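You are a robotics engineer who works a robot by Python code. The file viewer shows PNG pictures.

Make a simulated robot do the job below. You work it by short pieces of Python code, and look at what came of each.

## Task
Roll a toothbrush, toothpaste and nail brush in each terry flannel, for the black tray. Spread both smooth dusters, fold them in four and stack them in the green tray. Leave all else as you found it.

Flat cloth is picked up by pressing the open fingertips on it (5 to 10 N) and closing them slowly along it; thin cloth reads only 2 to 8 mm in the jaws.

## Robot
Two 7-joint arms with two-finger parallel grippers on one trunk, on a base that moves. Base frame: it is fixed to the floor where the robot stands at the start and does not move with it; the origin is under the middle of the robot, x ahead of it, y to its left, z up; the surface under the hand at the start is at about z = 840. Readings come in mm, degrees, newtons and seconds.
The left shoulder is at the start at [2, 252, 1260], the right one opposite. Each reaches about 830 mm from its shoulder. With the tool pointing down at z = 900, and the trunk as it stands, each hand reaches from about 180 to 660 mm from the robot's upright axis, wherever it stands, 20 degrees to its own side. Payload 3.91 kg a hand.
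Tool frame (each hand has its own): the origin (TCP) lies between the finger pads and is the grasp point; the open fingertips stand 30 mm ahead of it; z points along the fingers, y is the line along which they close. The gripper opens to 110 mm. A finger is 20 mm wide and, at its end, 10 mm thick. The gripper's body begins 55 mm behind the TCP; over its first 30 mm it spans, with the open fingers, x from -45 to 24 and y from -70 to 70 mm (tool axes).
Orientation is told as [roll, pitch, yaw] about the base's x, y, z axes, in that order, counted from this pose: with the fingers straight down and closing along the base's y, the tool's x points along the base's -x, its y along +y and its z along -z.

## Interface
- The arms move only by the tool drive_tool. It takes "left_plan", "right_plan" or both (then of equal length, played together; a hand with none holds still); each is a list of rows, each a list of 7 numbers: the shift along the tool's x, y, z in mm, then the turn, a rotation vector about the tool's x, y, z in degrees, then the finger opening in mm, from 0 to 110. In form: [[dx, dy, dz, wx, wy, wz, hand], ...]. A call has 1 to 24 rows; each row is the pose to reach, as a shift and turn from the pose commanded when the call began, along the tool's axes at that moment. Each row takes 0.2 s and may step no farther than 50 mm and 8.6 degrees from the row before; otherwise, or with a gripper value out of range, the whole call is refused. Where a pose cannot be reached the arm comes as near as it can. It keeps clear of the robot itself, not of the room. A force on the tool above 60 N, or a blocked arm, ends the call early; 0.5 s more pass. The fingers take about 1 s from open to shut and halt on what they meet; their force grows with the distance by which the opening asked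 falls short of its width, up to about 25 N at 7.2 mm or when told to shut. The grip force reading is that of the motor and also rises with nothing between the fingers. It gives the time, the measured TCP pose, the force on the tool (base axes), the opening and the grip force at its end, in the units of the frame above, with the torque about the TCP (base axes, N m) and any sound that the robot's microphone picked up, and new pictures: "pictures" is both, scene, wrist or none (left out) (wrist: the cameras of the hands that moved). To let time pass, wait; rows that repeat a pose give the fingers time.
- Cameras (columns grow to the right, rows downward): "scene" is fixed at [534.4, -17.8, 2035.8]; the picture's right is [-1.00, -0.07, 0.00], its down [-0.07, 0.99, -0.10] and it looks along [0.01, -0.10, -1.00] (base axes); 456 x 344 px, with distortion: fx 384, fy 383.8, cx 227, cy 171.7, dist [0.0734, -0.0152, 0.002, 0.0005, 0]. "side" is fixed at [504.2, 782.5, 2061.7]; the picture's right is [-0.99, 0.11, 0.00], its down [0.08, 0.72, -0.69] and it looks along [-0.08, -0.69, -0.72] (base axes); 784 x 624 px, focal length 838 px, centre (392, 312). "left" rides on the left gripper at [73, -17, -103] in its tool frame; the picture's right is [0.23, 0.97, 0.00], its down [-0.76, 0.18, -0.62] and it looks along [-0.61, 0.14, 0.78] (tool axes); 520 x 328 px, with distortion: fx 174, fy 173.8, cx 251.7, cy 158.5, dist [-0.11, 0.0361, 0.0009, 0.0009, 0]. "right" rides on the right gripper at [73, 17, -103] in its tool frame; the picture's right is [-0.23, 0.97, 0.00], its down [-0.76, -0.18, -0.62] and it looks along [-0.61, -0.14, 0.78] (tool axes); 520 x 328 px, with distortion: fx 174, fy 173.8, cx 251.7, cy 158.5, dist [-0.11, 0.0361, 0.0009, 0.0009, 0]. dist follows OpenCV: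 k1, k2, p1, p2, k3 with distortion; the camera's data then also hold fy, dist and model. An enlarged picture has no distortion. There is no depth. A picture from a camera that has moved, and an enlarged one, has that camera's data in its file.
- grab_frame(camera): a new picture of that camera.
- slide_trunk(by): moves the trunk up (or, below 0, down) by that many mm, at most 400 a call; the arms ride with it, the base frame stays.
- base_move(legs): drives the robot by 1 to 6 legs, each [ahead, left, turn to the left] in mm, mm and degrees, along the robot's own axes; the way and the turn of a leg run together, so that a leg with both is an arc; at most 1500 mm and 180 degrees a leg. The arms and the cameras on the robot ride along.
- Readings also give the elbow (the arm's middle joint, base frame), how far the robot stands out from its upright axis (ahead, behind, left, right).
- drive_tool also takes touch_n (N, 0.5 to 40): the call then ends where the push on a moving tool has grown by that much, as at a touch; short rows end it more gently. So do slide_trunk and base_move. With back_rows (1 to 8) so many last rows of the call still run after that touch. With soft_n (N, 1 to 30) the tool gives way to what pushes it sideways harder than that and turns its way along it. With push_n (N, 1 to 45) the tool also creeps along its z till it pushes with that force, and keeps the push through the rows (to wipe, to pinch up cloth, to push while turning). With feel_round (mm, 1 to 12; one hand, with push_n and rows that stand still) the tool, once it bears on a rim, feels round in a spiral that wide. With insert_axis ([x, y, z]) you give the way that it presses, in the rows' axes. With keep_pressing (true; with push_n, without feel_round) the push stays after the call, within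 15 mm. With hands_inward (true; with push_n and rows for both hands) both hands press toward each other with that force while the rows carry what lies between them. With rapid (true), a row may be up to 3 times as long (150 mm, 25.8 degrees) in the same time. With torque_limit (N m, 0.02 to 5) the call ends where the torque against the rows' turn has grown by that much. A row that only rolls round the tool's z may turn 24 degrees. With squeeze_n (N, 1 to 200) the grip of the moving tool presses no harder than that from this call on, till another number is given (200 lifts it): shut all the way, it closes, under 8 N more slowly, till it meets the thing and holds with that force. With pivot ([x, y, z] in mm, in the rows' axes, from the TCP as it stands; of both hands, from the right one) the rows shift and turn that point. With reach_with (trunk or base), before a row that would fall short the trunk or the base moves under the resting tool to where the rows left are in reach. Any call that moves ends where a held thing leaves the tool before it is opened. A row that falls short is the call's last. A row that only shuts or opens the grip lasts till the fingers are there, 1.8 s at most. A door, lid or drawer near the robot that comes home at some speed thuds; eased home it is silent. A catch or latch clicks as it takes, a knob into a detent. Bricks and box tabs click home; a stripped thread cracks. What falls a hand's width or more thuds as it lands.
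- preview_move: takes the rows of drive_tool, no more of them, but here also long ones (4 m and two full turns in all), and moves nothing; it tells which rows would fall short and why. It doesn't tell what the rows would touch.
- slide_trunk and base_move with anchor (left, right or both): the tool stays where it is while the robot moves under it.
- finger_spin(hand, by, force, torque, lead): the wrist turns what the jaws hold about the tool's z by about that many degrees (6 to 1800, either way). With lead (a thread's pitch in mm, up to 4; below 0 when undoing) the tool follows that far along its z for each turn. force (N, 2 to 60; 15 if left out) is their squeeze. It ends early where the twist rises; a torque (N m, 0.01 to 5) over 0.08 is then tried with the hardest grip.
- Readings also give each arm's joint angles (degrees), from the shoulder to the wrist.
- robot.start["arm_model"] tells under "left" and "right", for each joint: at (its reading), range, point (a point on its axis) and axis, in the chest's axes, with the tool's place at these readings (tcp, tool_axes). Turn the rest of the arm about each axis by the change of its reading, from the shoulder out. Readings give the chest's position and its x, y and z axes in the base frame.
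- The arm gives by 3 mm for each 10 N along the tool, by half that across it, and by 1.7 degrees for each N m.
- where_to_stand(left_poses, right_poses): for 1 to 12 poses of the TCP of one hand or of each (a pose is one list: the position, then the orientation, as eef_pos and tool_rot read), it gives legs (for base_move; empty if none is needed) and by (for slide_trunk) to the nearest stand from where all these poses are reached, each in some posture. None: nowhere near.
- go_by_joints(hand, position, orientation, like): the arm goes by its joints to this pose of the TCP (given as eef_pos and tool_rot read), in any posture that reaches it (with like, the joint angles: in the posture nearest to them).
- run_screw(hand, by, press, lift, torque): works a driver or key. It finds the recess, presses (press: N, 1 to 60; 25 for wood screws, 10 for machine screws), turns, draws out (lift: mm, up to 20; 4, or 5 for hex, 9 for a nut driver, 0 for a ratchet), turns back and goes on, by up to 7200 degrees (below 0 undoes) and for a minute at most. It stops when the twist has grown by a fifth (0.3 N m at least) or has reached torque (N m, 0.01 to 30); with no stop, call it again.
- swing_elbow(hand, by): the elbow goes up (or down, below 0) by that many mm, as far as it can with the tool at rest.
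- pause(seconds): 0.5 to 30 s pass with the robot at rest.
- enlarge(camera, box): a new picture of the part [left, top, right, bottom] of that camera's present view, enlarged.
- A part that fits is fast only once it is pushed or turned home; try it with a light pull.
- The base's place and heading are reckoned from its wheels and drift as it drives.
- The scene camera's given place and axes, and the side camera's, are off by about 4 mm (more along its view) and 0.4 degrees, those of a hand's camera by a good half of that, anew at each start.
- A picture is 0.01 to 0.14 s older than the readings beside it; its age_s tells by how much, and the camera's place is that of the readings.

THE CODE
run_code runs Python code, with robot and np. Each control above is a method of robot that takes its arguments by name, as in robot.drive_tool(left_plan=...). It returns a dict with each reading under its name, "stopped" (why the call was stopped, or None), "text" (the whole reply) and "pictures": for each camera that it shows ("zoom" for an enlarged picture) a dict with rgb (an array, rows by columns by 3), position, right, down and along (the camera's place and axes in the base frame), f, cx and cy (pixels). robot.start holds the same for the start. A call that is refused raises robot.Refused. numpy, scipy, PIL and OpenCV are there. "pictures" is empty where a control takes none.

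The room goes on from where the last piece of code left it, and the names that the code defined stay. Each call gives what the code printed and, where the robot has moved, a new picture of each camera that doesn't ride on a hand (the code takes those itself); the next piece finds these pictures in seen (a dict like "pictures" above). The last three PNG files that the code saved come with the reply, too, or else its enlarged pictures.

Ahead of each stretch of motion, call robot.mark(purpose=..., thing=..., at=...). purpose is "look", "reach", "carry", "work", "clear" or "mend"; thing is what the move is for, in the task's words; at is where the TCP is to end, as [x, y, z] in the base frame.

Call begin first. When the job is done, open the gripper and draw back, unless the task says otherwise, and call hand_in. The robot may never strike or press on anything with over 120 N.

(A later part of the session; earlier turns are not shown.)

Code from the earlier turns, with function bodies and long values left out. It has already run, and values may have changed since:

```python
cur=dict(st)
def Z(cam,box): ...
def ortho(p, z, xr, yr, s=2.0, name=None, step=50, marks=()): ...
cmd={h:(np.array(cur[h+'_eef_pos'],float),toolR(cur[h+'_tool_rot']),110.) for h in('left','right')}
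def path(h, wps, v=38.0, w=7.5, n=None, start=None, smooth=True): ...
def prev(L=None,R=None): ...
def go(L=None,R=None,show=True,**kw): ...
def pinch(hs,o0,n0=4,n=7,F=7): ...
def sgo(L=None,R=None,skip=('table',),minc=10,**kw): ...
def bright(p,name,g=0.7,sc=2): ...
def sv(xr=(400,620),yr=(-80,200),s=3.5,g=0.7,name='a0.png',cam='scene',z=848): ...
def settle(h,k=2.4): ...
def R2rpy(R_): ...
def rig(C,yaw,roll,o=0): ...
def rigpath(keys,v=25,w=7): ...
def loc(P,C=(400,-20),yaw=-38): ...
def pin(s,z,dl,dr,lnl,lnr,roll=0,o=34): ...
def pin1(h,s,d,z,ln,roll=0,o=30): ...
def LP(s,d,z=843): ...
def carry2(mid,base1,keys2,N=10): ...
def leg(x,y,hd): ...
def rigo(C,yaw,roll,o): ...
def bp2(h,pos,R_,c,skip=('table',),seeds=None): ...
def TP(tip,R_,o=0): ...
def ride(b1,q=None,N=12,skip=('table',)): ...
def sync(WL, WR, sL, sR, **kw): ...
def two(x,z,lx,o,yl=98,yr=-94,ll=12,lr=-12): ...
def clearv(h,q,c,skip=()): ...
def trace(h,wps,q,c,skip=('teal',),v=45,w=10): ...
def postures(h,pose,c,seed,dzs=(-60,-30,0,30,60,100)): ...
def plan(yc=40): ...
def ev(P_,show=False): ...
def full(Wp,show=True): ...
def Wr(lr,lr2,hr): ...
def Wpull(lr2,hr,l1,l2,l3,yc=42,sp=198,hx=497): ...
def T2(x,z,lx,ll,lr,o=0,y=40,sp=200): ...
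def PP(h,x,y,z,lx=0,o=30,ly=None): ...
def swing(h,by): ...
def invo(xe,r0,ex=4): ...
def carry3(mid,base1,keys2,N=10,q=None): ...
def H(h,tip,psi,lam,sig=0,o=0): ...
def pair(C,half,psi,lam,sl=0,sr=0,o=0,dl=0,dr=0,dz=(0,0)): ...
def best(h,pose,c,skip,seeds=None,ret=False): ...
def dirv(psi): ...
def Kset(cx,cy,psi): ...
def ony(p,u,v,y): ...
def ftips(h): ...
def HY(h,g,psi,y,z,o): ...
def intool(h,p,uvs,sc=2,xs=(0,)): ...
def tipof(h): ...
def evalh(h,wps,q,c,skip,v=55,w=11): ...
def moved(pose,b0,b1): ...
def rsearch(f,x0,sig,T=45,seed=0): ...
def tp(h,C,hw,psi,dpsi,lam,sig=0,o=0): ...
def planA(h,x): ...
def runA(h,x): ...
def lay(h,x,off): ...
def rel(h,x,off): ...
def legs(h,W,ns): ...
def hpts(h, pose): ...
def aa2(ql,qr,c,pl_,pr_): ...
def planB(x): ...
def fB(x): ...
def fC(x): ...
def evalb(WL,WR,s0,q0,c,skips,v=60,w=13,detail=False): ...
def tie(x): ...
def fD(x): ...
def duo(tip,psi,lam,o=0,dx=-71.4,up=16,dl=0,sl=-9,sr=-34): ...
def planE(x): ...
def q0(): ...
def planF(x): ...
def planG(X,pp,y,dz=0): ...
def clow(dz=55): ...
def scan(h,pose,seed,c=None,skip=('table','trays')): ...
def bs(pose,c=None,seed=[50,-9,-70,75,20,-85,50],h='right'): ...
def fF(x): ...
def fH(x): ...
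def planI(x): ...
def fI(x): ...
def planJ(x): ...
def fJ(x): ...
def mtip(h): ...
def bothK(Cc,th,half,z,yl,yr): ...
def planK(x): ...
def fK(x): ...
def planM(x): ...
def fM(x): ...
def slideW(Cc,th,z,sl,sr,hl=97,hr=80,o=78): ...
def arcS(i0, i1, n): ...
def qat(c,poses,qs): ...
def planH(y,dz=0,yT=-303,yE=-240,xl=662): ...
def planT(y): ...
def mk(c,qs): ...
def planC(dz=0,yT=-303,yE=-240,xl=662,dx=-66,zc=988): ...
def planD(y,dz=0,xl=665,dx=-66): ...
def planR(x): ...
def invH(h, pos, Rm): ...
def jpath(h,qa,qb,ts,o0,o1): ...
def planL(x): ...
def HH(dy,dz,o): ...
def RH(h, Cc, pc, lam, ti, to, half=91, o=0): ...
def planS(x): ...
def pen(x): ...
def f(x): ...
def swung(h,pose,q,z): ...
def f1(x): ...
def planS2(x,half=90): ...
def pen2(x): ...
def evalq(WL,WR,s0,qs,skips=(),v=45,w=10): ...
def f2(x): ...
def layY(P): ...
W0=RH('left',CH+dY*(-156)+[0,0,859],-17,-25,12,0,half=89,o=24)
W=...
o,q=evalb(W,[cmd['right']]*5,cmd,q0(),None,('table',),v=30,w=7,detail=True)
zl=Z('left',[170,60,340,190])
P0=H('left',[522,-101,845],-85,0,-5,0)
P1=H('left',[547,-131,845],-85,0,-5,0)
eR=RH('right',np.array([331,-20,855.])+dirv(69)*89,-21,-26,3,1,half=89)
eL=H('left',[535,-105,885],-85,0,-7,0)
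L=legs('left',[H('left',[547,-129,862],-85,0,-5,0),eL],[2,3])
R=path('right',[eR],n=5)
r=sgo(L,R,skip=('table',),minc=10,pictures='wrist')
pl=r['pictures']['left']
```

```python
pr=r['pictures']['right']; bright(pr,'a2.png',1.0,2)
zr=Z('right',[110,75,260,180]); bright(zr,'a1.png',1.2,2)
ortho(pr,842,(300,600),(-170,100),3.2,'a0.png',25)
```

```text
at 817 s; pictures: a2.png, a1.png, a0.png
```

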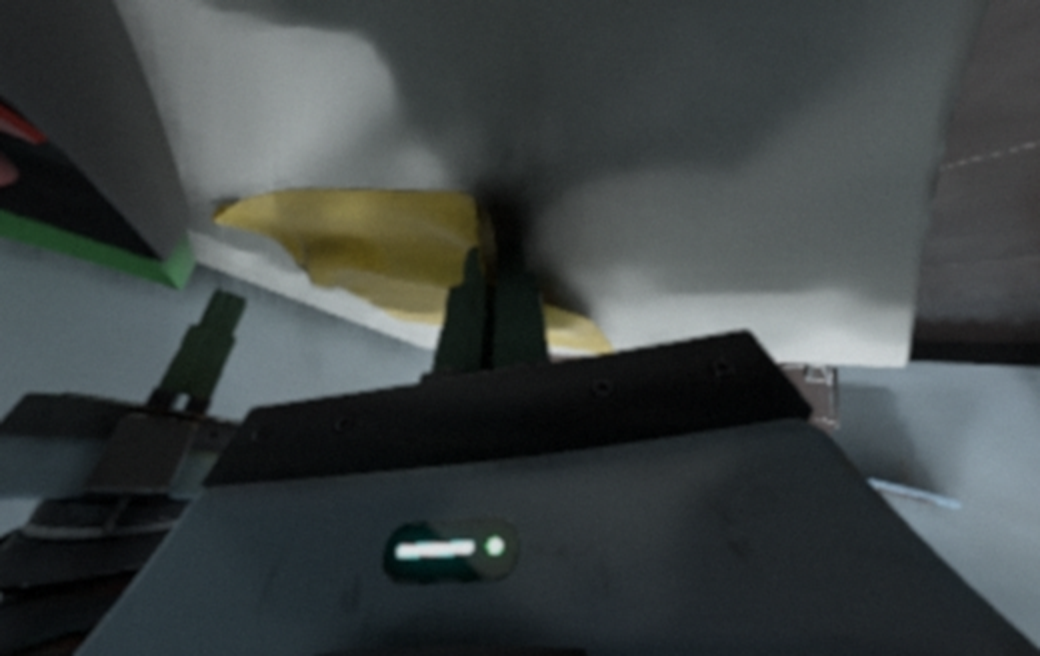

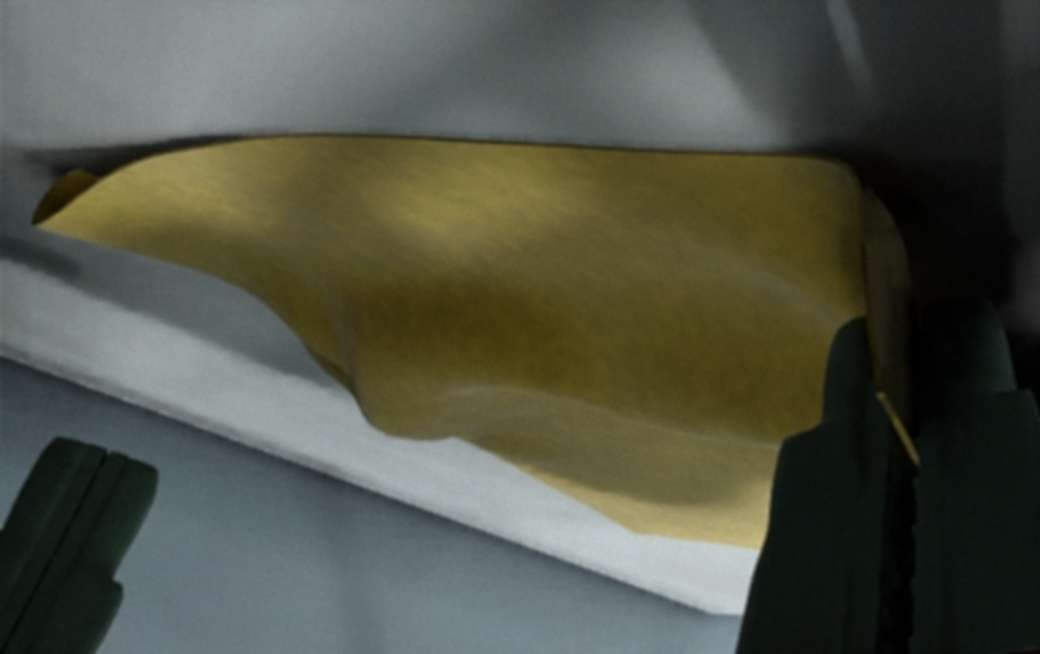

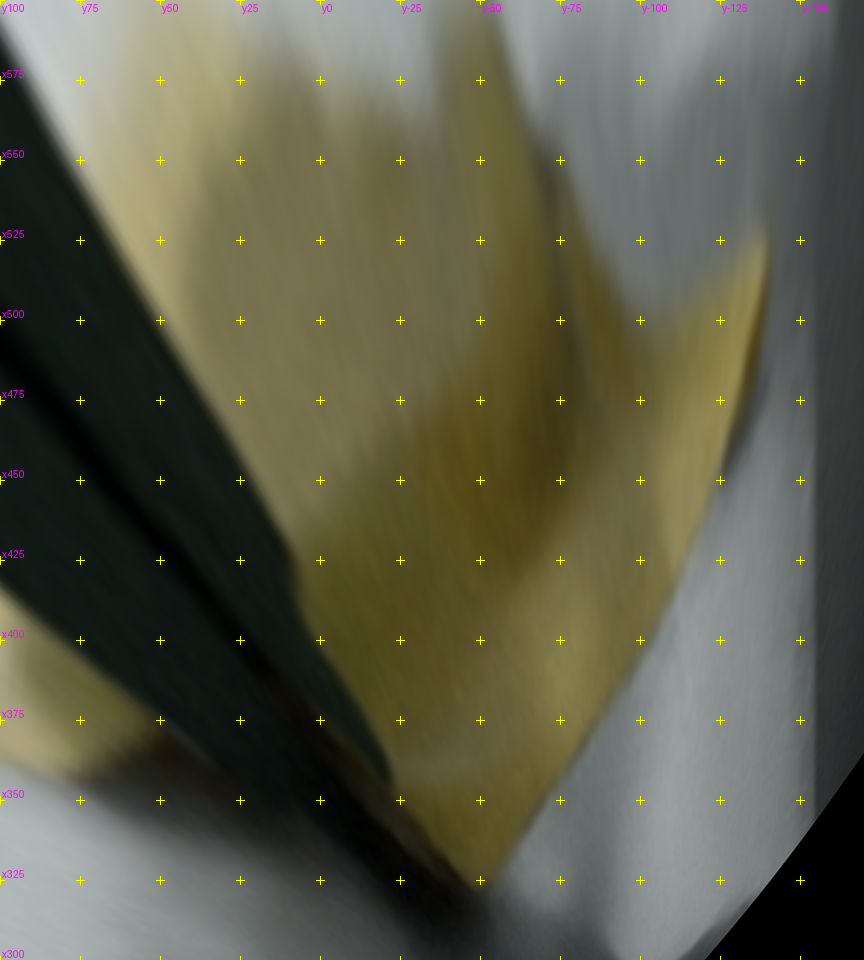

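```python
robot.mark(purpose='work',thing='yellow duster',at=[555,-66,872])
P0=H('left',[510,-72,844.5],-85,0,-4,0)
r=go(legs('left',[H('left',[513,-75,866],-85,0,-5,0),P0],[2,2]),None,show=False)
P1=H('left',[558,-66,844.5],-85,0,-4,0)
r=go([P0]*3+path('left',[P1],n=7,start=P0),None,push_n=5,pictures='wrist')
print(mtip('left'))
pl=r['pictures']['left']; bright(pl,'a2.png',1.1,2)
ortho(pl,842,(420,640),(-170,100),3.5,'a1.png',25)
zr=Z('right',[90,75,260,190]); bright(zr,'a0.png',1.2,2)
```

```text
t=820.4 stop=None
 l p=[556.2, -66.5, 871.1] rpy=[0.2, 4.3, -175.1] w=0.0 gf=0.0 F=[-2.1, 0.1, 2.7] q=[82, 27, -101, 80, 75, -70, -85] el=[506, 219, 1172] clr=[(53, 'black', 'hand'), (57, 'trays', 'hand')]
 r p=[313.5, -28.5, 879.2] rpy=[-24.8, -29.6, 66.1] w=2.0 gf=15.4 F=[1.3, 0.0, 0.2] q=[18, 13, -60, 119, 10, -75, -26] el=[-44, -231, 938] clr=[(38, 'black', 'hand'), (42, 'trays', 'hand')] ["left joints allow a turn about the tool's z of: [90.0, -310.0]", 'stops so far: 3']
[558.45007222 -66.41220443 841.18462825]
at 820 s; pictures: scene, side, a2.png, a1.png, a0.png
```

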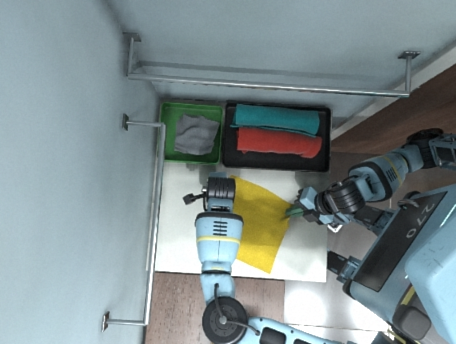

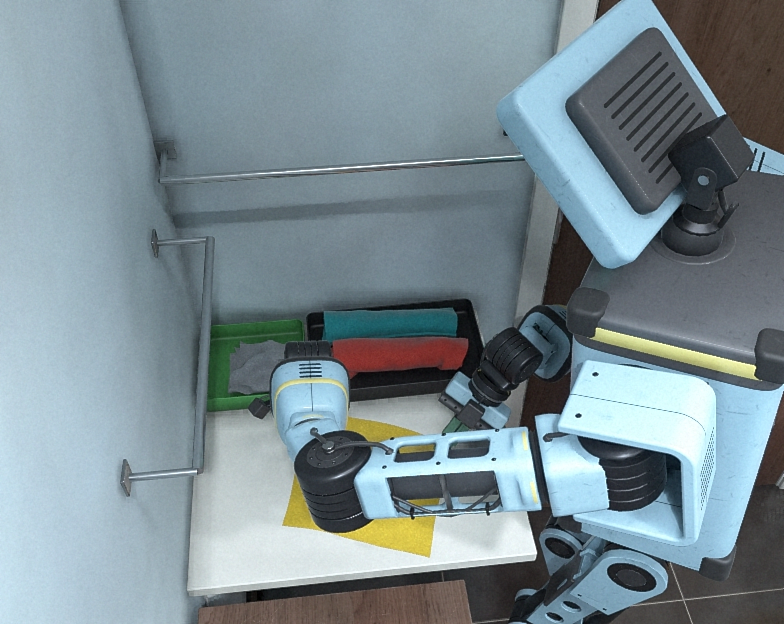

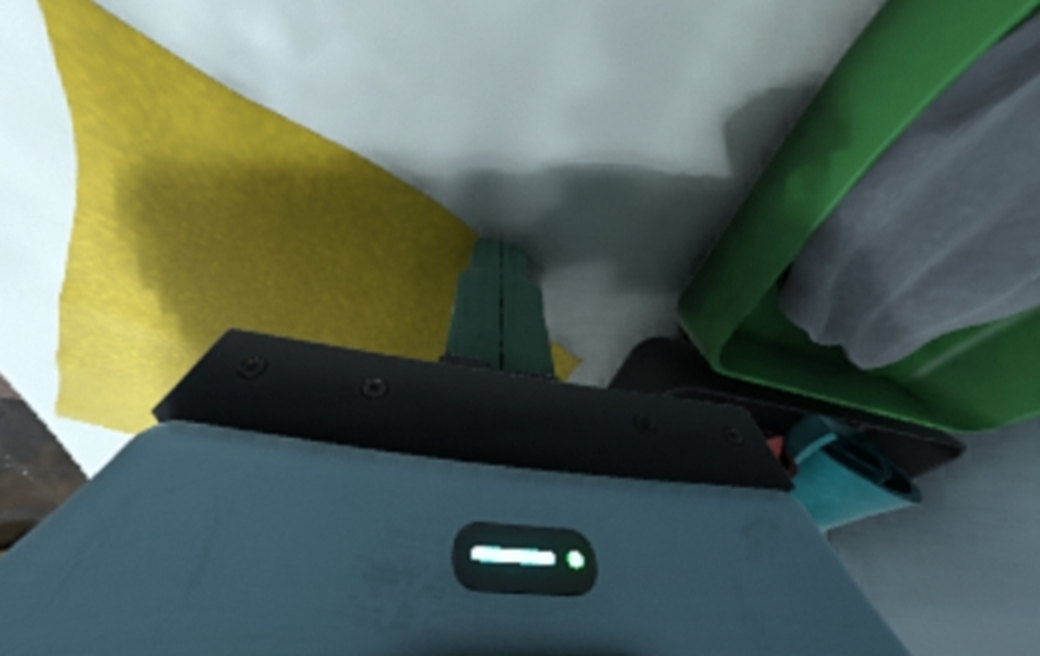

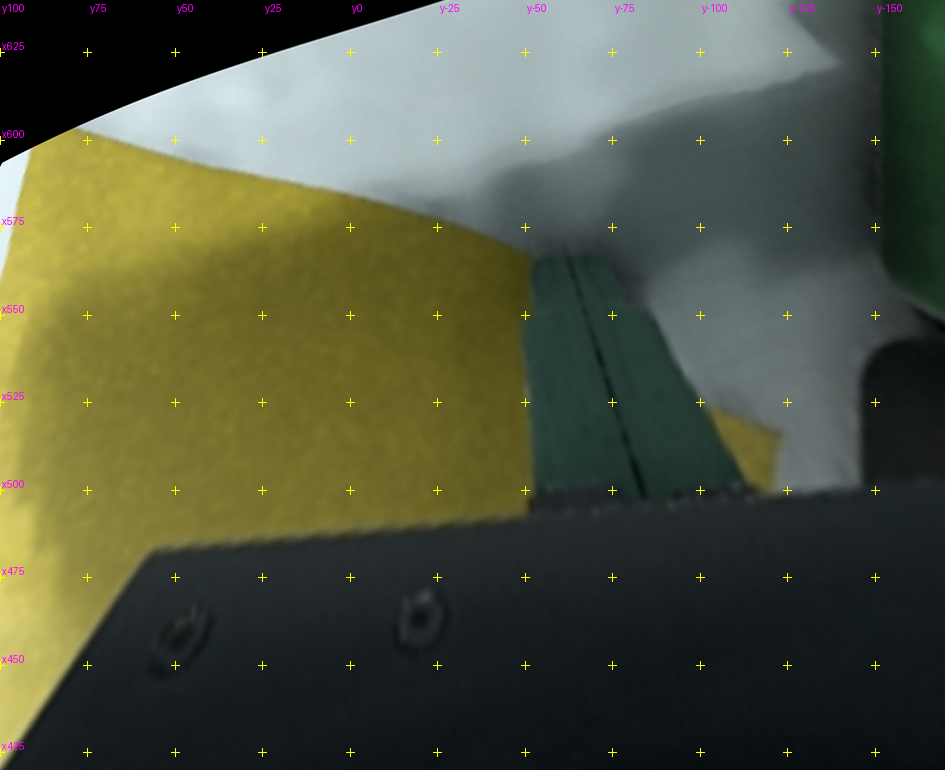

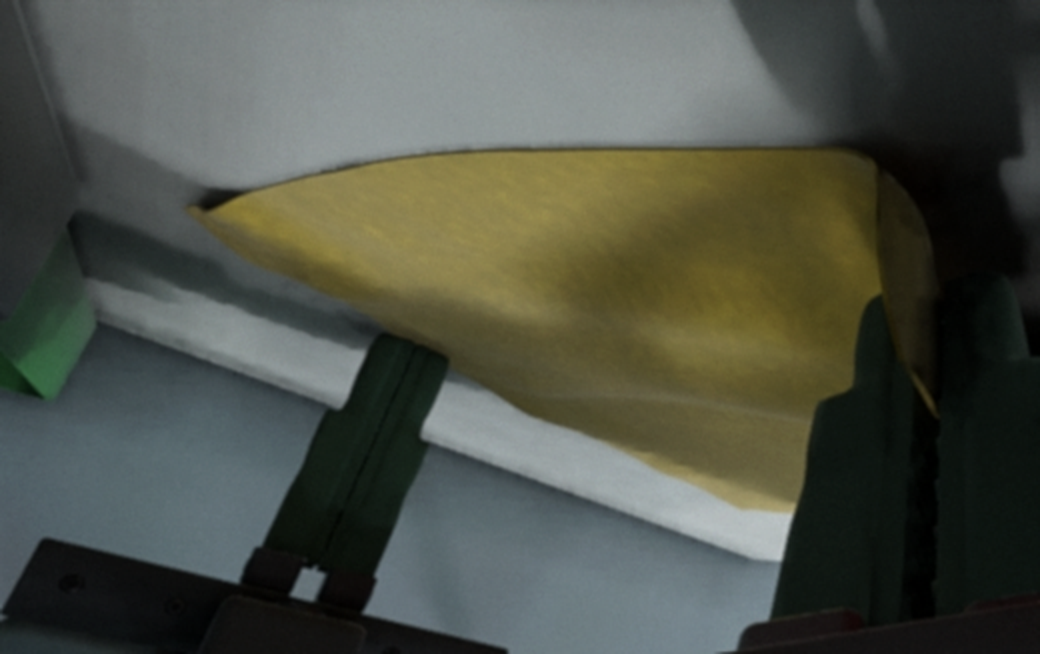

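```python
settle('left')
pR=cmd['right']; dR=dirv(-21)
WR=[(pR[0],pR[1],24),(pR[0]-dR*13+[0,0,3],pR[1],24),H('right',[335,-25,890],-32,-14,-26,30),H('right',[420,-70,890],-18,0,-12,44)]
WL=[H('left',[557,-64,860],-85,0,-4,0),H('left',[548,-40,885],-75,0,-4,15),H('left',[520,35,895],-50,0,-4,35),H('left',[488,103,890],-18,0,-5,44)]
o,q=evalb(WL,WR,cmd,q0(),None,('table',),v=30,w=7,detail=True)
L=legs('left',WL,[1,2,4,5]); R=legs('right',WR,[1,2,4,5]); print(prev(L,R))
```

```text
0 (54, 'err') (19, 'self') 179 [83, 28, -101, 82, 76, -72, -84] [18, 12, -60, 119, 11, -75, -26] [-43, -230, 938]
1 (54, 'err') (9, 'self') 179 [85, 33, -100, 90, 76, -75, -72] [17, 13, -61, 121, 9, -76, -25] [-51, -229, 937]
2 (54, 'err') (19, 'self') 138 [85, 45, -100, 107, 73, -78, -43] [26, 7, -57, 119, 21, -91, -27] [7, -229, 949]
3 (54, 'err') (47, 'jl') 114 [81, 55, -99, 118, 70, -80, -9] [47, -5, -53, 84, 39, -103, -44] [133, -228, 1018]
preview: every row is in reach
every row is in reach
at 820 s; pictures: scene, side
```

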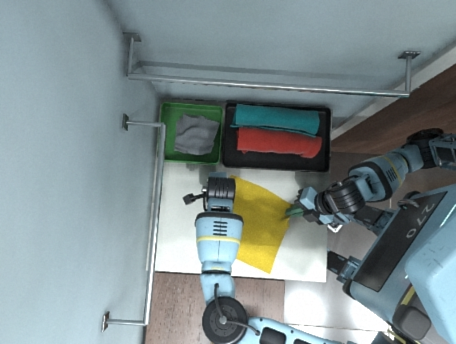

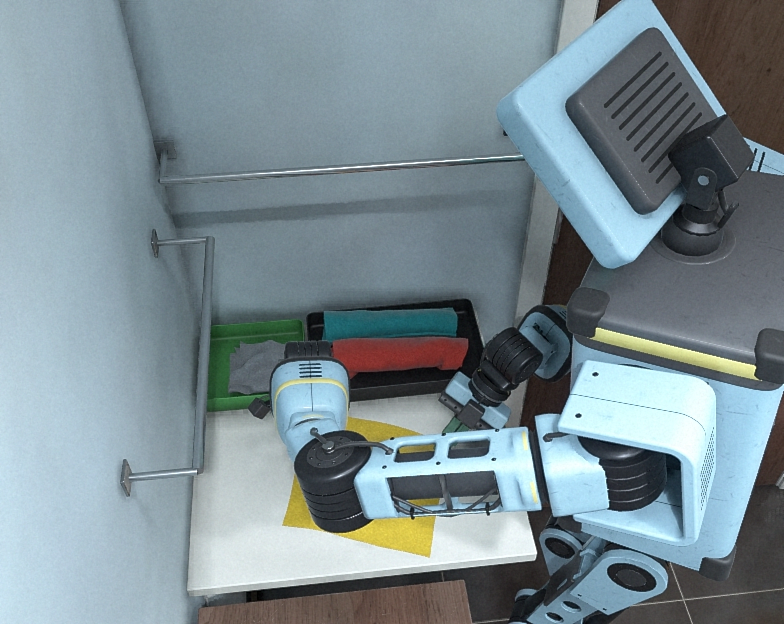

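```python
robot.mark(purpose='reach',thing='yellow duster',at=WL[-1][0].round().tolist())
WR[1]=(pR[0]-dR*10+[0,0,4],pR[1],24)
L=legs('left',WL,[1,2,4,5]); R=legs('right',WR,[1,2,4,5])
r=go(L[:7],R[:7])
if cur['right_elbow'][1]>-265 and not r['stopped']:
    r=sgo(L[7:],R[7:],skip=('table',),minc=10,pictures='wrist')
    pl=r['pictures']['left']; pr=r['pictures']['right']
    ortho(pl,841,(290,640),(-150,190),2.8,'a1.png',25); ortho(pr,841,(290,640),(-150,190),2.8,'a2.png',25)
    sv((290,640),(-150,190),2.8,name='a0.png',z=841,g=1)
```

```text
t=822.2 stop=None
 l p=[518.1, 33.6, 924.3] rpy=[0.1, 4.3, -139.8] w=35.5 gf=0.0 F=[-0.5, -0.4, -0.3] q=[85, 45, -100, 107, 73, -78, -42] el=[515, 321, 1200] clr=[(86, 'brail', 'fore'), (163, 'black', 'hand')]
 r p=[321.7, -34.0, 916.7] rpy=[-15.6, -25.3, 65.1] w=30.0 gf=0.1 F=[-0.4, 0.0, 0.0] q=[26, 8, -57, 119, 22, -91, -27] el=[7, -231, 949] clr=[(66, 'frame', 'up'), (66, 'rwall', 'up')] ["left joints allow a turn about the tool's z of: [130.0, -220.0]", "right joints allow a turn about the tool's z of: [30.0, -260.0]", 'stops so far: 3']
sim left {'c': (90, 'brail', 'fore', 0), 's': 220, 'e': 0.3} [ 81.  55. -99. 118.  70. -80.  -9.] [ 500.  380. 1197.]
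sim right {'c': (47, 'frame', 'up', 1), 's': 65, 'e': 0} [  47.   -5.  -53.   84.   40. -103.  -44.] [ 133. -229. 1019.]
sim arm-arm 76
preview: every row is in reach
t=823.6 stop=None
 l p=[487.1, 101.2, 918.8] rpy=[0.3, 4.8, -107.9] w=42.5 gf=0.0 F=[0.1, -0.2, 0.3] q=[80, 56, -98, 118, 70, -80, -9] el=[499, 382, 1194] clr=[(108, 'brail', 'fore'), (162, 'box', 'hand')]
 r p=[417.6, -75.9, 919.5] rpy=[0.4, -11.9, 72.3] w=44.0 gf=0.0 F=[-0.6, 0.4, -0.4] q=[47, -4, -53, 84, 40, -103, -44] el=[134, -230, 1020] clr=[(51, 'frame', 'up'), (69, 'rwall', 'up')] ["left joints allow a turn about the tool's z of: [160.0, -180.0]", "right joints allow a turn about the tool's z of: [50.0, -140.0]", 'stops so far: 3']
at 824 s; pictures: scene, side, a1.png, a2.png, a0.png
```

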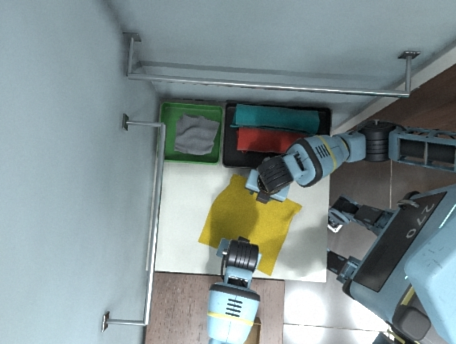

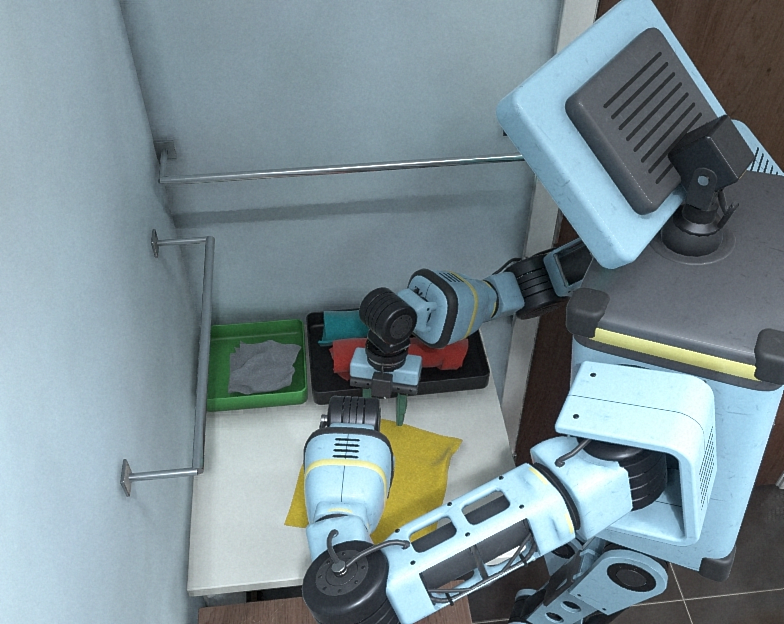

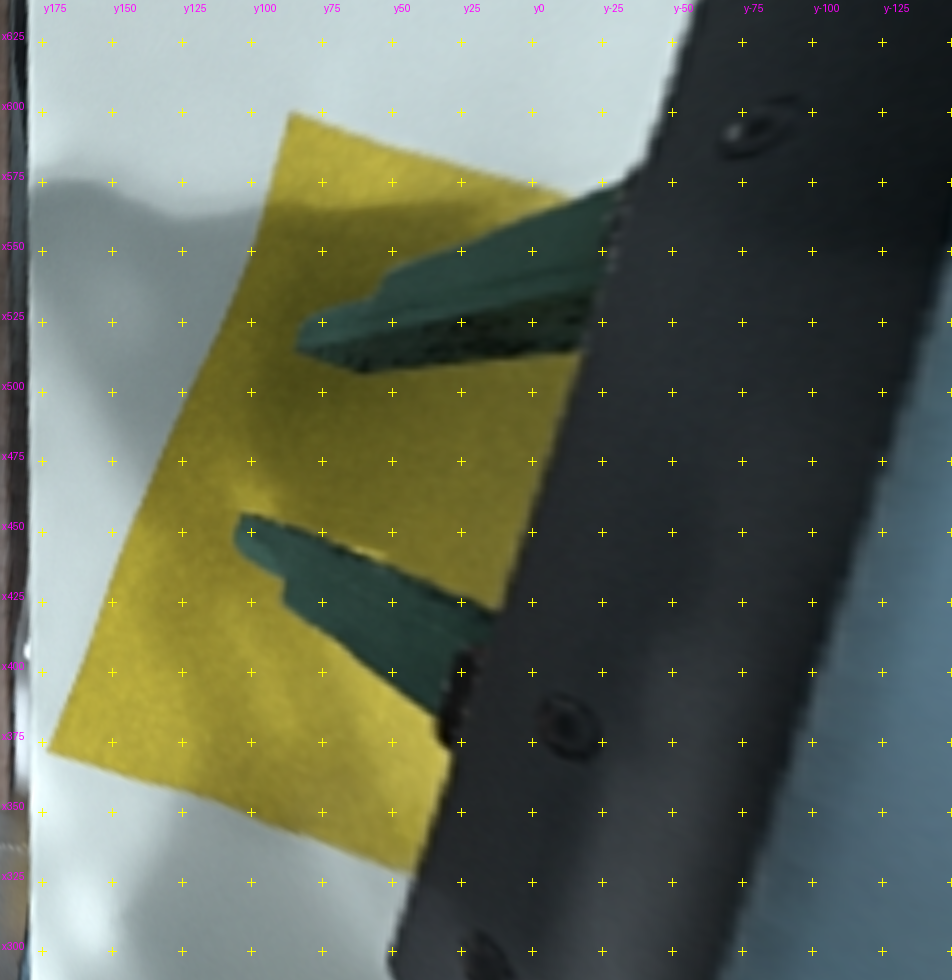

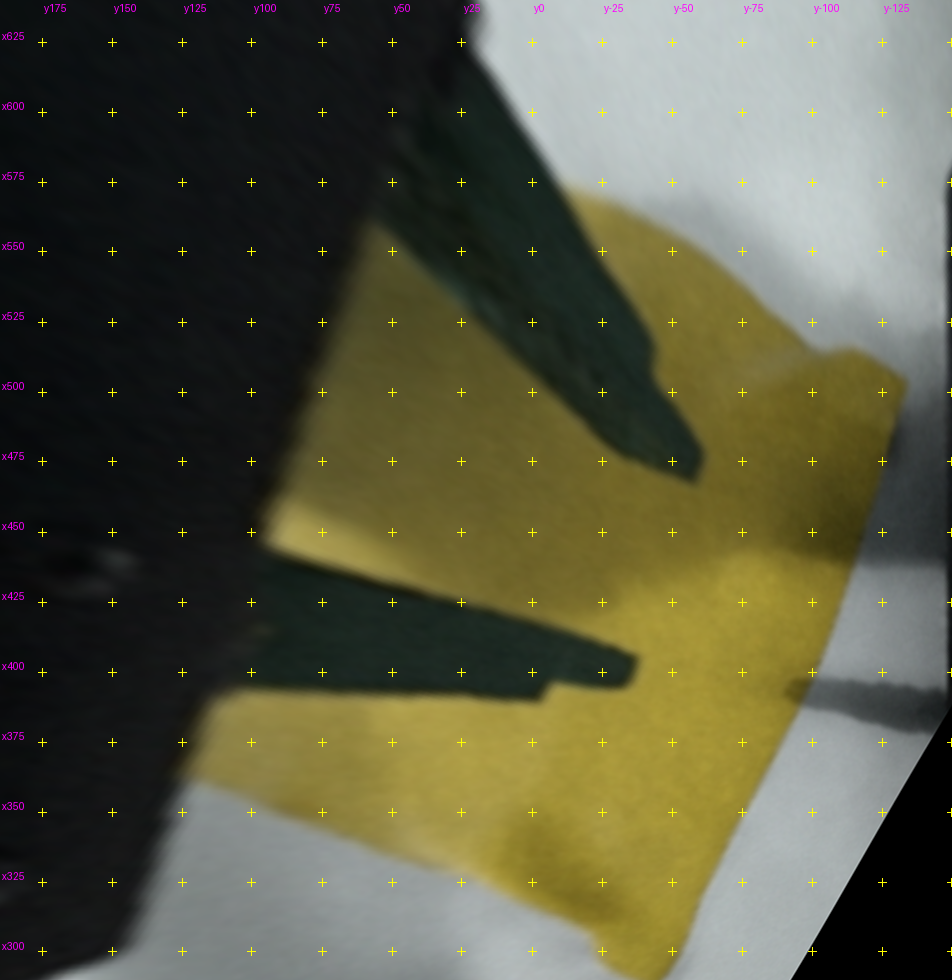

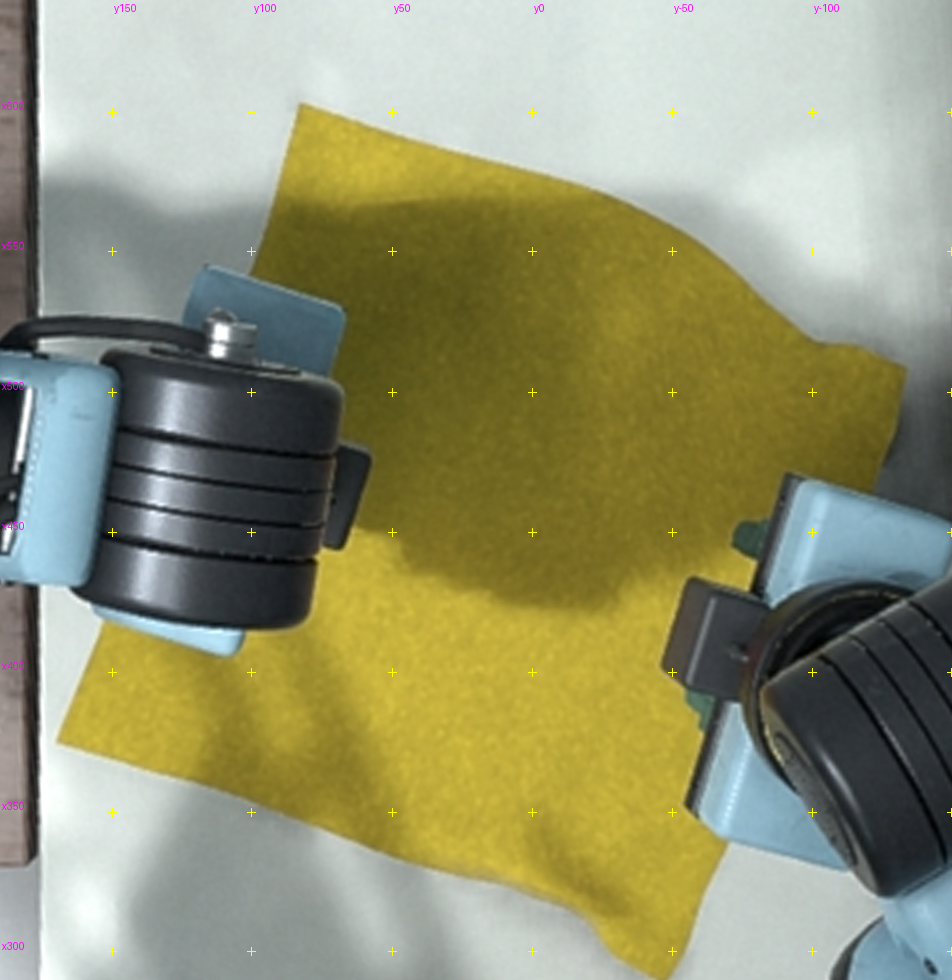

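```python
pL=np.array([478.3,107.,0]); pRt=np.array([405.,-78.5,0]); p1=-20.3
PLp=H('left',pL+[0,0,843],p1,0,-4,44); PRp=H('right',pRt+[0,0,844.5],p1,0,-9,44)
def KK(c,pc,z,l,r_,half=97.5):
    c=np.array([c[0],c[1],z],float); e=dirv(pc+90)
    return H('left',c+e*half,pc+l[0],l[1],l[2],0),H('right',c-e*half+[-4.5,-1,0.5],pc+r_[0],r_[1],r_[2],0)
def planF1(x):
    K=[KK((448,13),-19.5,905,(0,-3,-4),(0,-6,-9)),
       KK((490+x[0],3+x[1]),-13+x[2],968,(x[3],-14+x[4],-4+x[5]),(x[6],-26+x[7],-9+x[8])),
       KK((574,-10),-4,966,(x[9],-30+x[10],-4+x[11]),(x[12],-42+x[13],-7+x[14])),
       KK((560,-9),-4,946,(x[9],-30+x[10],-4+x[11]),(x[12],-40+x[13],-7+x[14])),
       KK((520,-7),-4,926,(x[9],-28+x[15],-4+x[11]),(x[12],-34+x[16],-7+x[14])),
       KK((470,-4),-4,872,(x[17],-26,-6+x[18]),(x[19],-27,-8+x[20])),
       KK((443,-2),-4,853,(x[17],-25,-6+x[18]),(x[19],-25,-8+x[20]))]
    return [k[0] for k in K],[k[1] for k in K]
o,qP=evalb([PLp],[PRp],cmd,q0(),None,('table',),detail=True)
sP={'left':PLp,'right':PRp}
WL,WR=planF1(np.zeros(21)); evalb(WL,WR,sP,qP,None,('table',),v=30,w=7,detail=True);
```

```text
0 (54, 'err') (54, 'err') 121 [75, 54, -101, 116, 64, -75, -10] [44, -2, -56, 83, 36, -99, -42] [114, -231, 1004]
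0 (54, 'err') (32, 'frame up') 119 [81, 57, -98, 124, 67, -81, -7] [49, 0, -58, 93, 38, -103, -37] [126, -253, 1022]
1 (54, 'err') (11, 'frame up') 120 [87, 59, -94, 129, 64, -88, 2] [54, 2, -59, 100, 31, -94, -42] [135, -274, 1042]
2 (54, 'err') (10, 'frame up') 116 [86, 56, -97, 123, 47, -89, 12] [57, 0, -61, 84, 26, -69, -55] [152, -270, 1057]
3 (54, 'err') (14, 'frame up') 114 [84, 55, -98, 124, 44, -89, 15] [55, 1, -62, 85, 26, -70, -55] [143, -271, 1049]
4 (54, 'err') (6, 'frame up') 111 [81, 54, -100, 128, 42, -91, 20] [53, 4, -63, 90, 28, -76, -53] [128, -279, 1038]
5 (54, 'err') (0, 'frame up') 106 [74, 48, -104, 128, 37, -93, 28] [48, 7, -64, 93, 30, -78, -53] [98, -285, 1016]
6 (54, 'err') (-4, 'frame up') 106 [71, 46, -105, 129, 35, -94, 32] [45, 10, -65, 97, 30, -79, -52] [80, -289, 1005]
at 824 s; pictures: none, as the robot has not moved
```

```python
robot.mark(purpose='reach',thing='yellow duster',at=PLp[0].round().tolist())
L=legs('left',[H('left',pL+[0,0,862],p1,0,-4,44),PLp],[2,2]); R=legs('right',[H('right',pRt+[0,0,863],p1,0,-9,44),PRp],[2,2])
r=sgo(L,R,skip=('table',),minc=10,show=False)
robot.mark(purpose='work',thing='yellow duster',at=PLp[0].round().tolist())
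r=pinch(['left','right'],44,n0=4,n=7,F=8)
print(mtip('left'),mtip('right'))
bright(robot.grab_frame(camera='left')['pictures']['left'],'a1.png',0.9,2); bright(robot.grab_frame(camera='right')['pictures']['right'],'a2.png',0.9,2)
sv((290,640),(-150,190),2.8,name='a0.png',z=841,g=1)
```

```text
sim left {'c': (115, 'brail', 'fore', 0), 's': 216, 'e': 0.1} [  75.   54. -101.  116.   64.  -75.  -10.] [ 495.  380. 1174.]
sim right {'c': (48, 'frame', 'up', 1), 's': 72, 'e': 0.1} [ 44.  -2. -56.  83.  36. -99. -42.] [ 114. -231. 1004.]
sim arm-arm 80
preview: every row is in reach
t=828.7 stop=None
 l p=[477.2, 104.7, 870.6] rpy=[0.1, 3.6, -110.6] w=2.0 gf=15.0 F=[-1.3, -0.7, 6.8] q=[76, 54, -101, 116, 64, -74, -11] el=[495, 379, 1175] clr=[(125, 'box', 'hand'), (131, 'brail', 'fore')]
 r p=[403.1, -82.0, 872.8] rpy=[-0.3, -8.8, 70.2] w=2.2 gf=14.9 F=[-1.5, -0.2, 8.4] q=[44, -2, -56, 83, 36, -99, -42] el=[115, -230, 1005] clr=[(50, 'frame', 'up'), (56, 'black', 'hand')] ["left joints allow a turn about the tool's z of: [170.0, -190.0]", "right joints allow a turn about the tool's z of: [60.0, -150.0]", 'stops so far: 3']
[477.91178053 106.44484487 840.65924375] [404.80243434 -77.73502484 843.15355495]
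at 829 s; pictures: scene, side, a1.png, a2.png, a0.png
```

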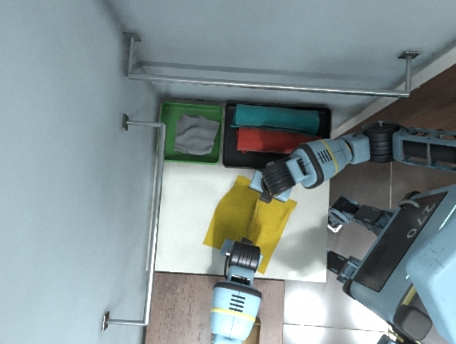

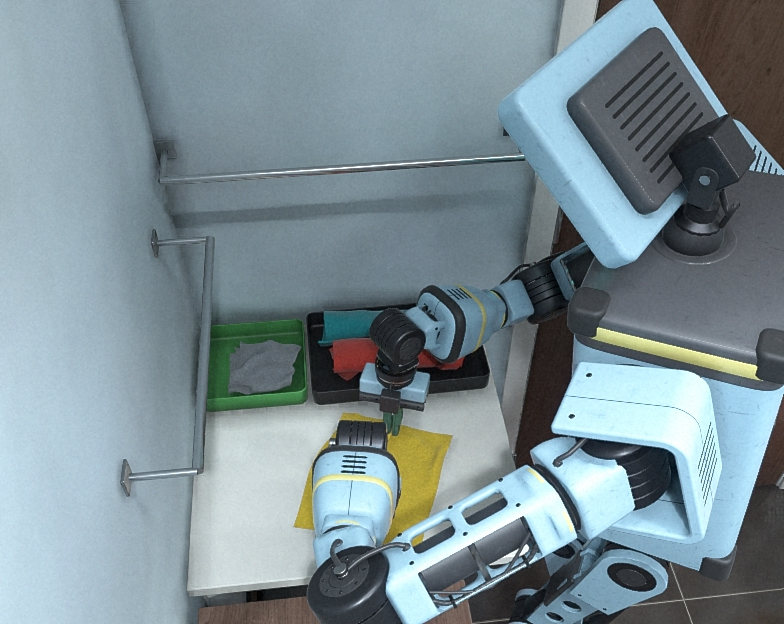

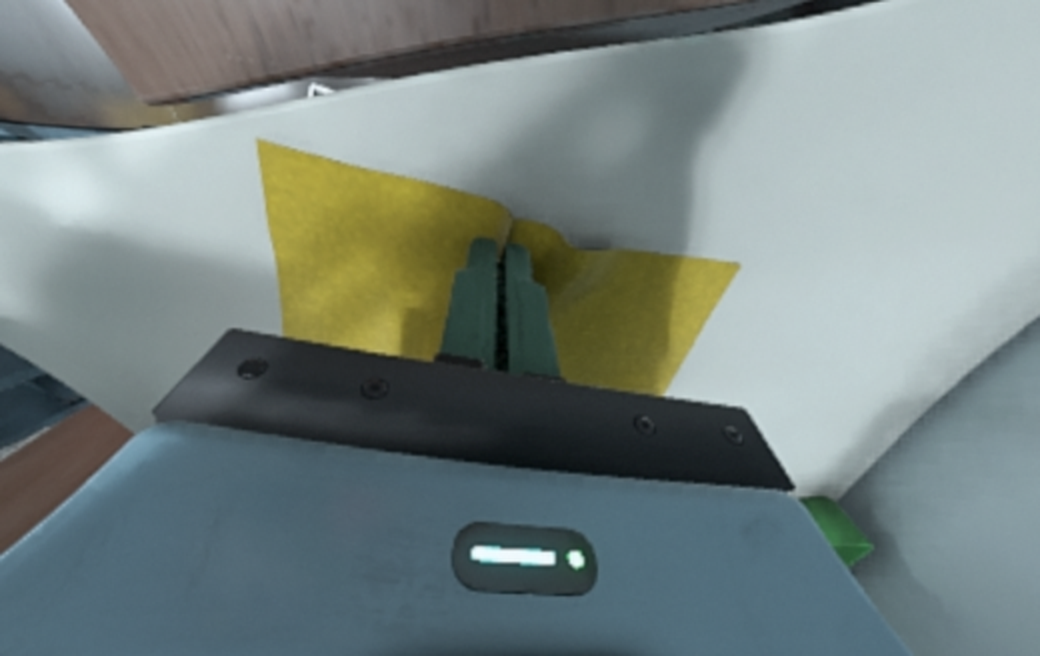

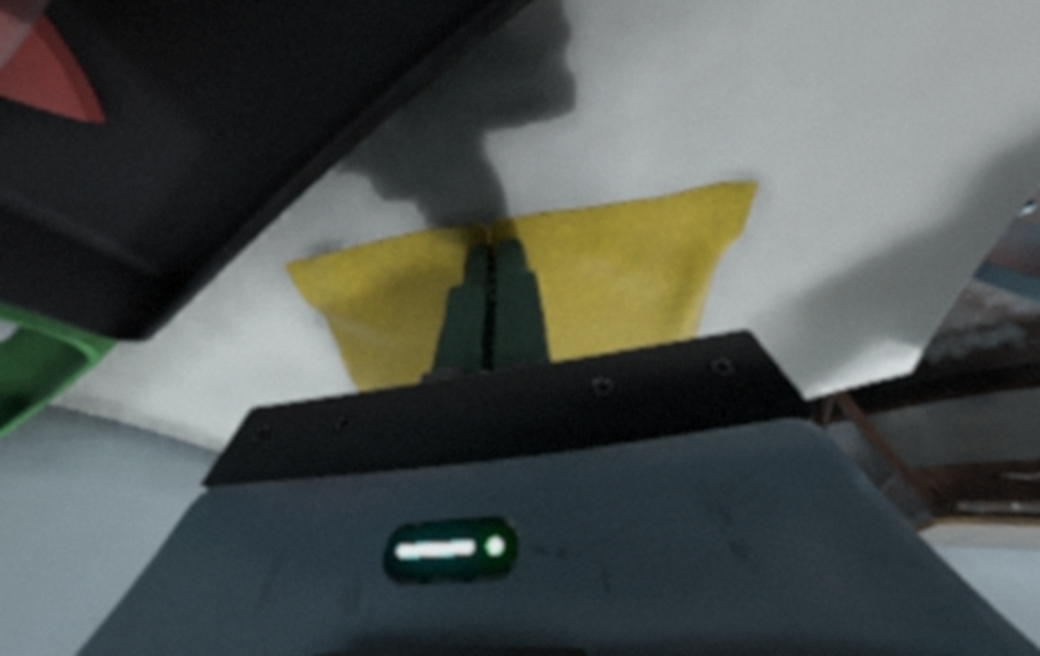

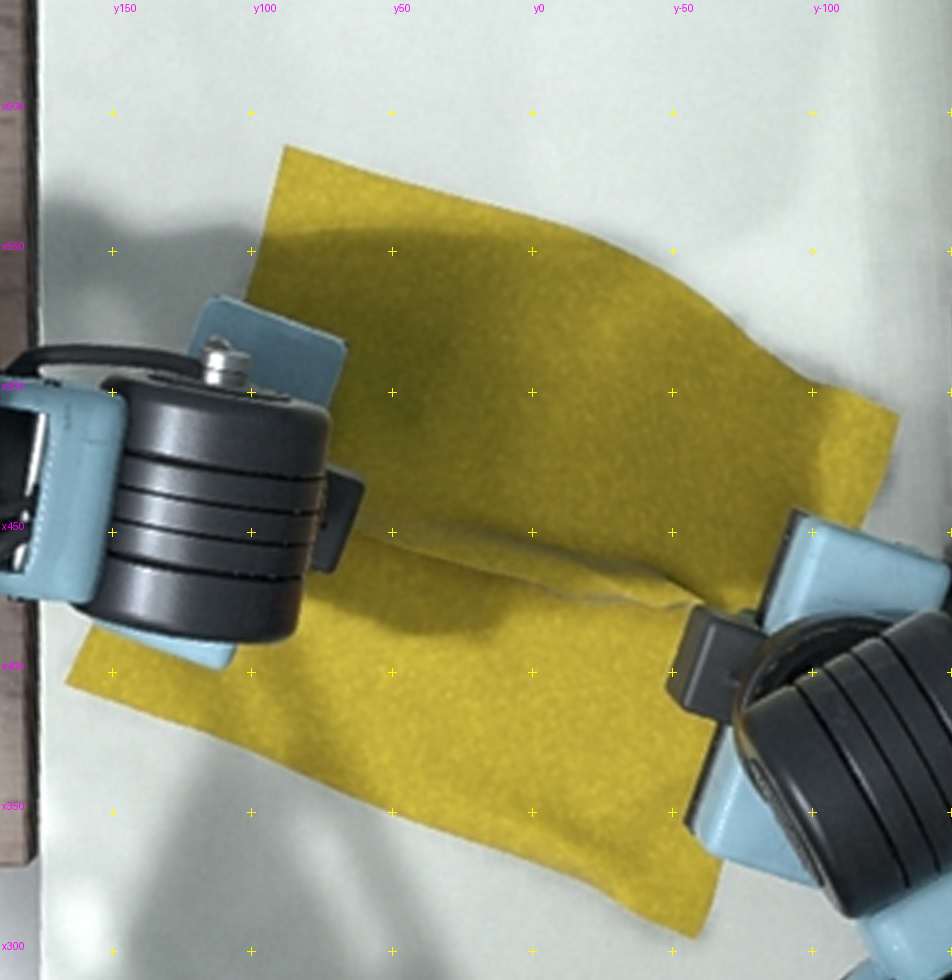

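```python
settle('left');settle('right')
def planF1(x):
    K=[KK((448+x[21],13+x[22]),-19.5,905,(0,-3,-4),(x[23],-3+x[24],-9+x[25])),
       KK((490+x[0],3+x[1]),-13+x[2],968,(x[3],-14+x[4],-4+x[5]),(x[6],-20+x[7],-9+x[8])),
       KK((574,-4),-4,966,(x[9],-30+x[10],-4+x[11]),(x[12],-38+x[13],-4+x[14])),
       KK((560,-3),-4,946,(x[9],-30+x[10],-4+x[11]),(x[12],-36+x[13],-4+x[14])),
       KK((520,-1),-4,926,(x[9],-28+x[15],-4+x[11]),(x[12],-30+x[16],-4+x[14])),
       KK((470,2),-4,872,(x[17],-26,-6+x[18]),(x[19],-24+x[26],-4+x[20])),
       KK((443,4),-4,853,(x[17],-25,-6+x[18]),(x[19],-23+x[26],-4+x[20]))]
    return [k[0] for k in K],[k[1] for k in K]
def f(x):
    if abs(x[26])>6: return -1e9
    WL,WR=planF1(x); o,Q=evalq(WL,WR,cmd,q0(),('table',))
    return min(o.min(),32)+0.3*np.minimum(o,35).mean()-0.02*np.abs(x[[0,1,21,22]]).sum()-0.1*np.abs(np.delete(x,[0,1,21,22])).sum()-0.6*np.maximum(0,-102-Q[:,[5,12]]).sum()
xF=rsearch(f,np.zeros(27),[12,10,4,4,4,4,4,5,4,4,4,3,4,4,4,4,4,4,3,4,4,8,6,4,4,4,3],T=100); print(xF.round())
WL,WR=planF1(xF); evalb(WL,WR,cmd,q0(),None,('table',),v=22,w=5,detail=True);
```

```text
evals 847 score 37.6
[  3.   6.   2. -10.   1.  -1.  -0.   1.  -0.   0.  -1.  -2.  -0.  -0.
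   4.  -1.   1.   0.  -0.  -9.   1.   2.  -7.  -0.  -8.   1.   1.]
0 (51, 'err') (37, 'frame up') 119 [82, 56, -98, 122, 68, -81, -7] [46, 0, -57, 96, 32, -102, -39] [113, -248, 1011]
1 (54, 'err') (33, 'frame up') 119 [88, 61, -96, 129, 64, -85, -8] [54, -3, -55, 92, 34, -98, -48] [151, -252, 1048]
2 (54, 'err') (33, 'frame up') 77 [86, 55, -98, 123, 46, -91, 13] [58, -5, -61, 80, 20, -77, -53] [168, -243, 1065]
3 (51, 'err') (40, 'frame up') 76 [84, 55, -99, 124, 43, -91, 15] [56, -4, -62, 81, 20, -78, -52] [160, -245, 1055]
4 (54, 'err') (35, 'frame up') 75 [81, 53, -100, 128, 42, -93, 21] [54, -2, -62, 85, 24, -85, -52] [148, -250, 1044]
5 (54, 'err') (35, 'frame up') 71 [74, 49, -104, 128, 37, -93, 28] [47, 0, -63, 89, 21, -89, -44] [116, -247, 1012]
6 (54, 'err') (33, 'frame up') 72 [71, 47, -106, 129, 34, -94, 32] [43, 3, -64, 93, 20, -89, -43] [96, -252, 999]
at 829 s; pictures: none, as the robot has not moved
```

```python
robot.mark(purpose='work',thing='yellow duster',at=WL[2][0].round().tolist())
L,R=sync(WL[:3],WR[:3],cmd['left'],cmd['right'],v=19,w=5); print(len(L))
r=sgo(L,R,skip=('table',),minc=10,pictures='wrist')
pl=r['pictures']['left']; pr=r['pictures']['right']
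bright(pl,'a1.png',0.9,2); bright(pr,'a2.png',0.9,2)
sv((480,680),(-150,150),3.2,name='a0.png',z=880,g=1)
```

```text
15
sim left {'c': (106, 'brail', 'fore', 14), 's': 196, 'e': 0.3} [ 86.  55. -98. 123.  46. -91.  13.] [ 503.  378. 1216.]
sim right {'c': (28, 'frame', 'up', 7), 's': 75, 'e': 0.3} [ 58.  -5. -61.  80.  20. -77. -53.] [ 168. -243. 1065.]
sim arm-arm 39
preview: every row is in reach
t=832.2 stop=None
 l p=[565.8, 91.3, 991.7] rpy=[31.2, 5.3, -90.3] w=2.0 gf=15.3 F=[-0.2, -0.3, -0.1] q=[86, 55, -97, 123, 46, -92, 13] el=[504, 377, 1213] clr=[(106, 'brail', 'fore'), (167, 'bwall', 'hand')]
 r p=[545.0, -103.1, 989.1] rpy=[-37.8, -0.1, 85.6] w=2.2 gf=14.8 F=[0.1, 0.3, 0.5] q=[58, -5, -61, 80, 21, -78, -53] el=[170, -245, 1065] clr=[(35, 'frame', 'up'), (53, 'rwall', 'up')] ["left joints allow a turn about the tool's z of: [200.0, -200.0]", "right joints allow a turn about the tool's z of: [50.0, -170.0]", 'stops so far: 3']
at 833 s; pictures: scene, side, a1.png, a2.png, a0.png
```

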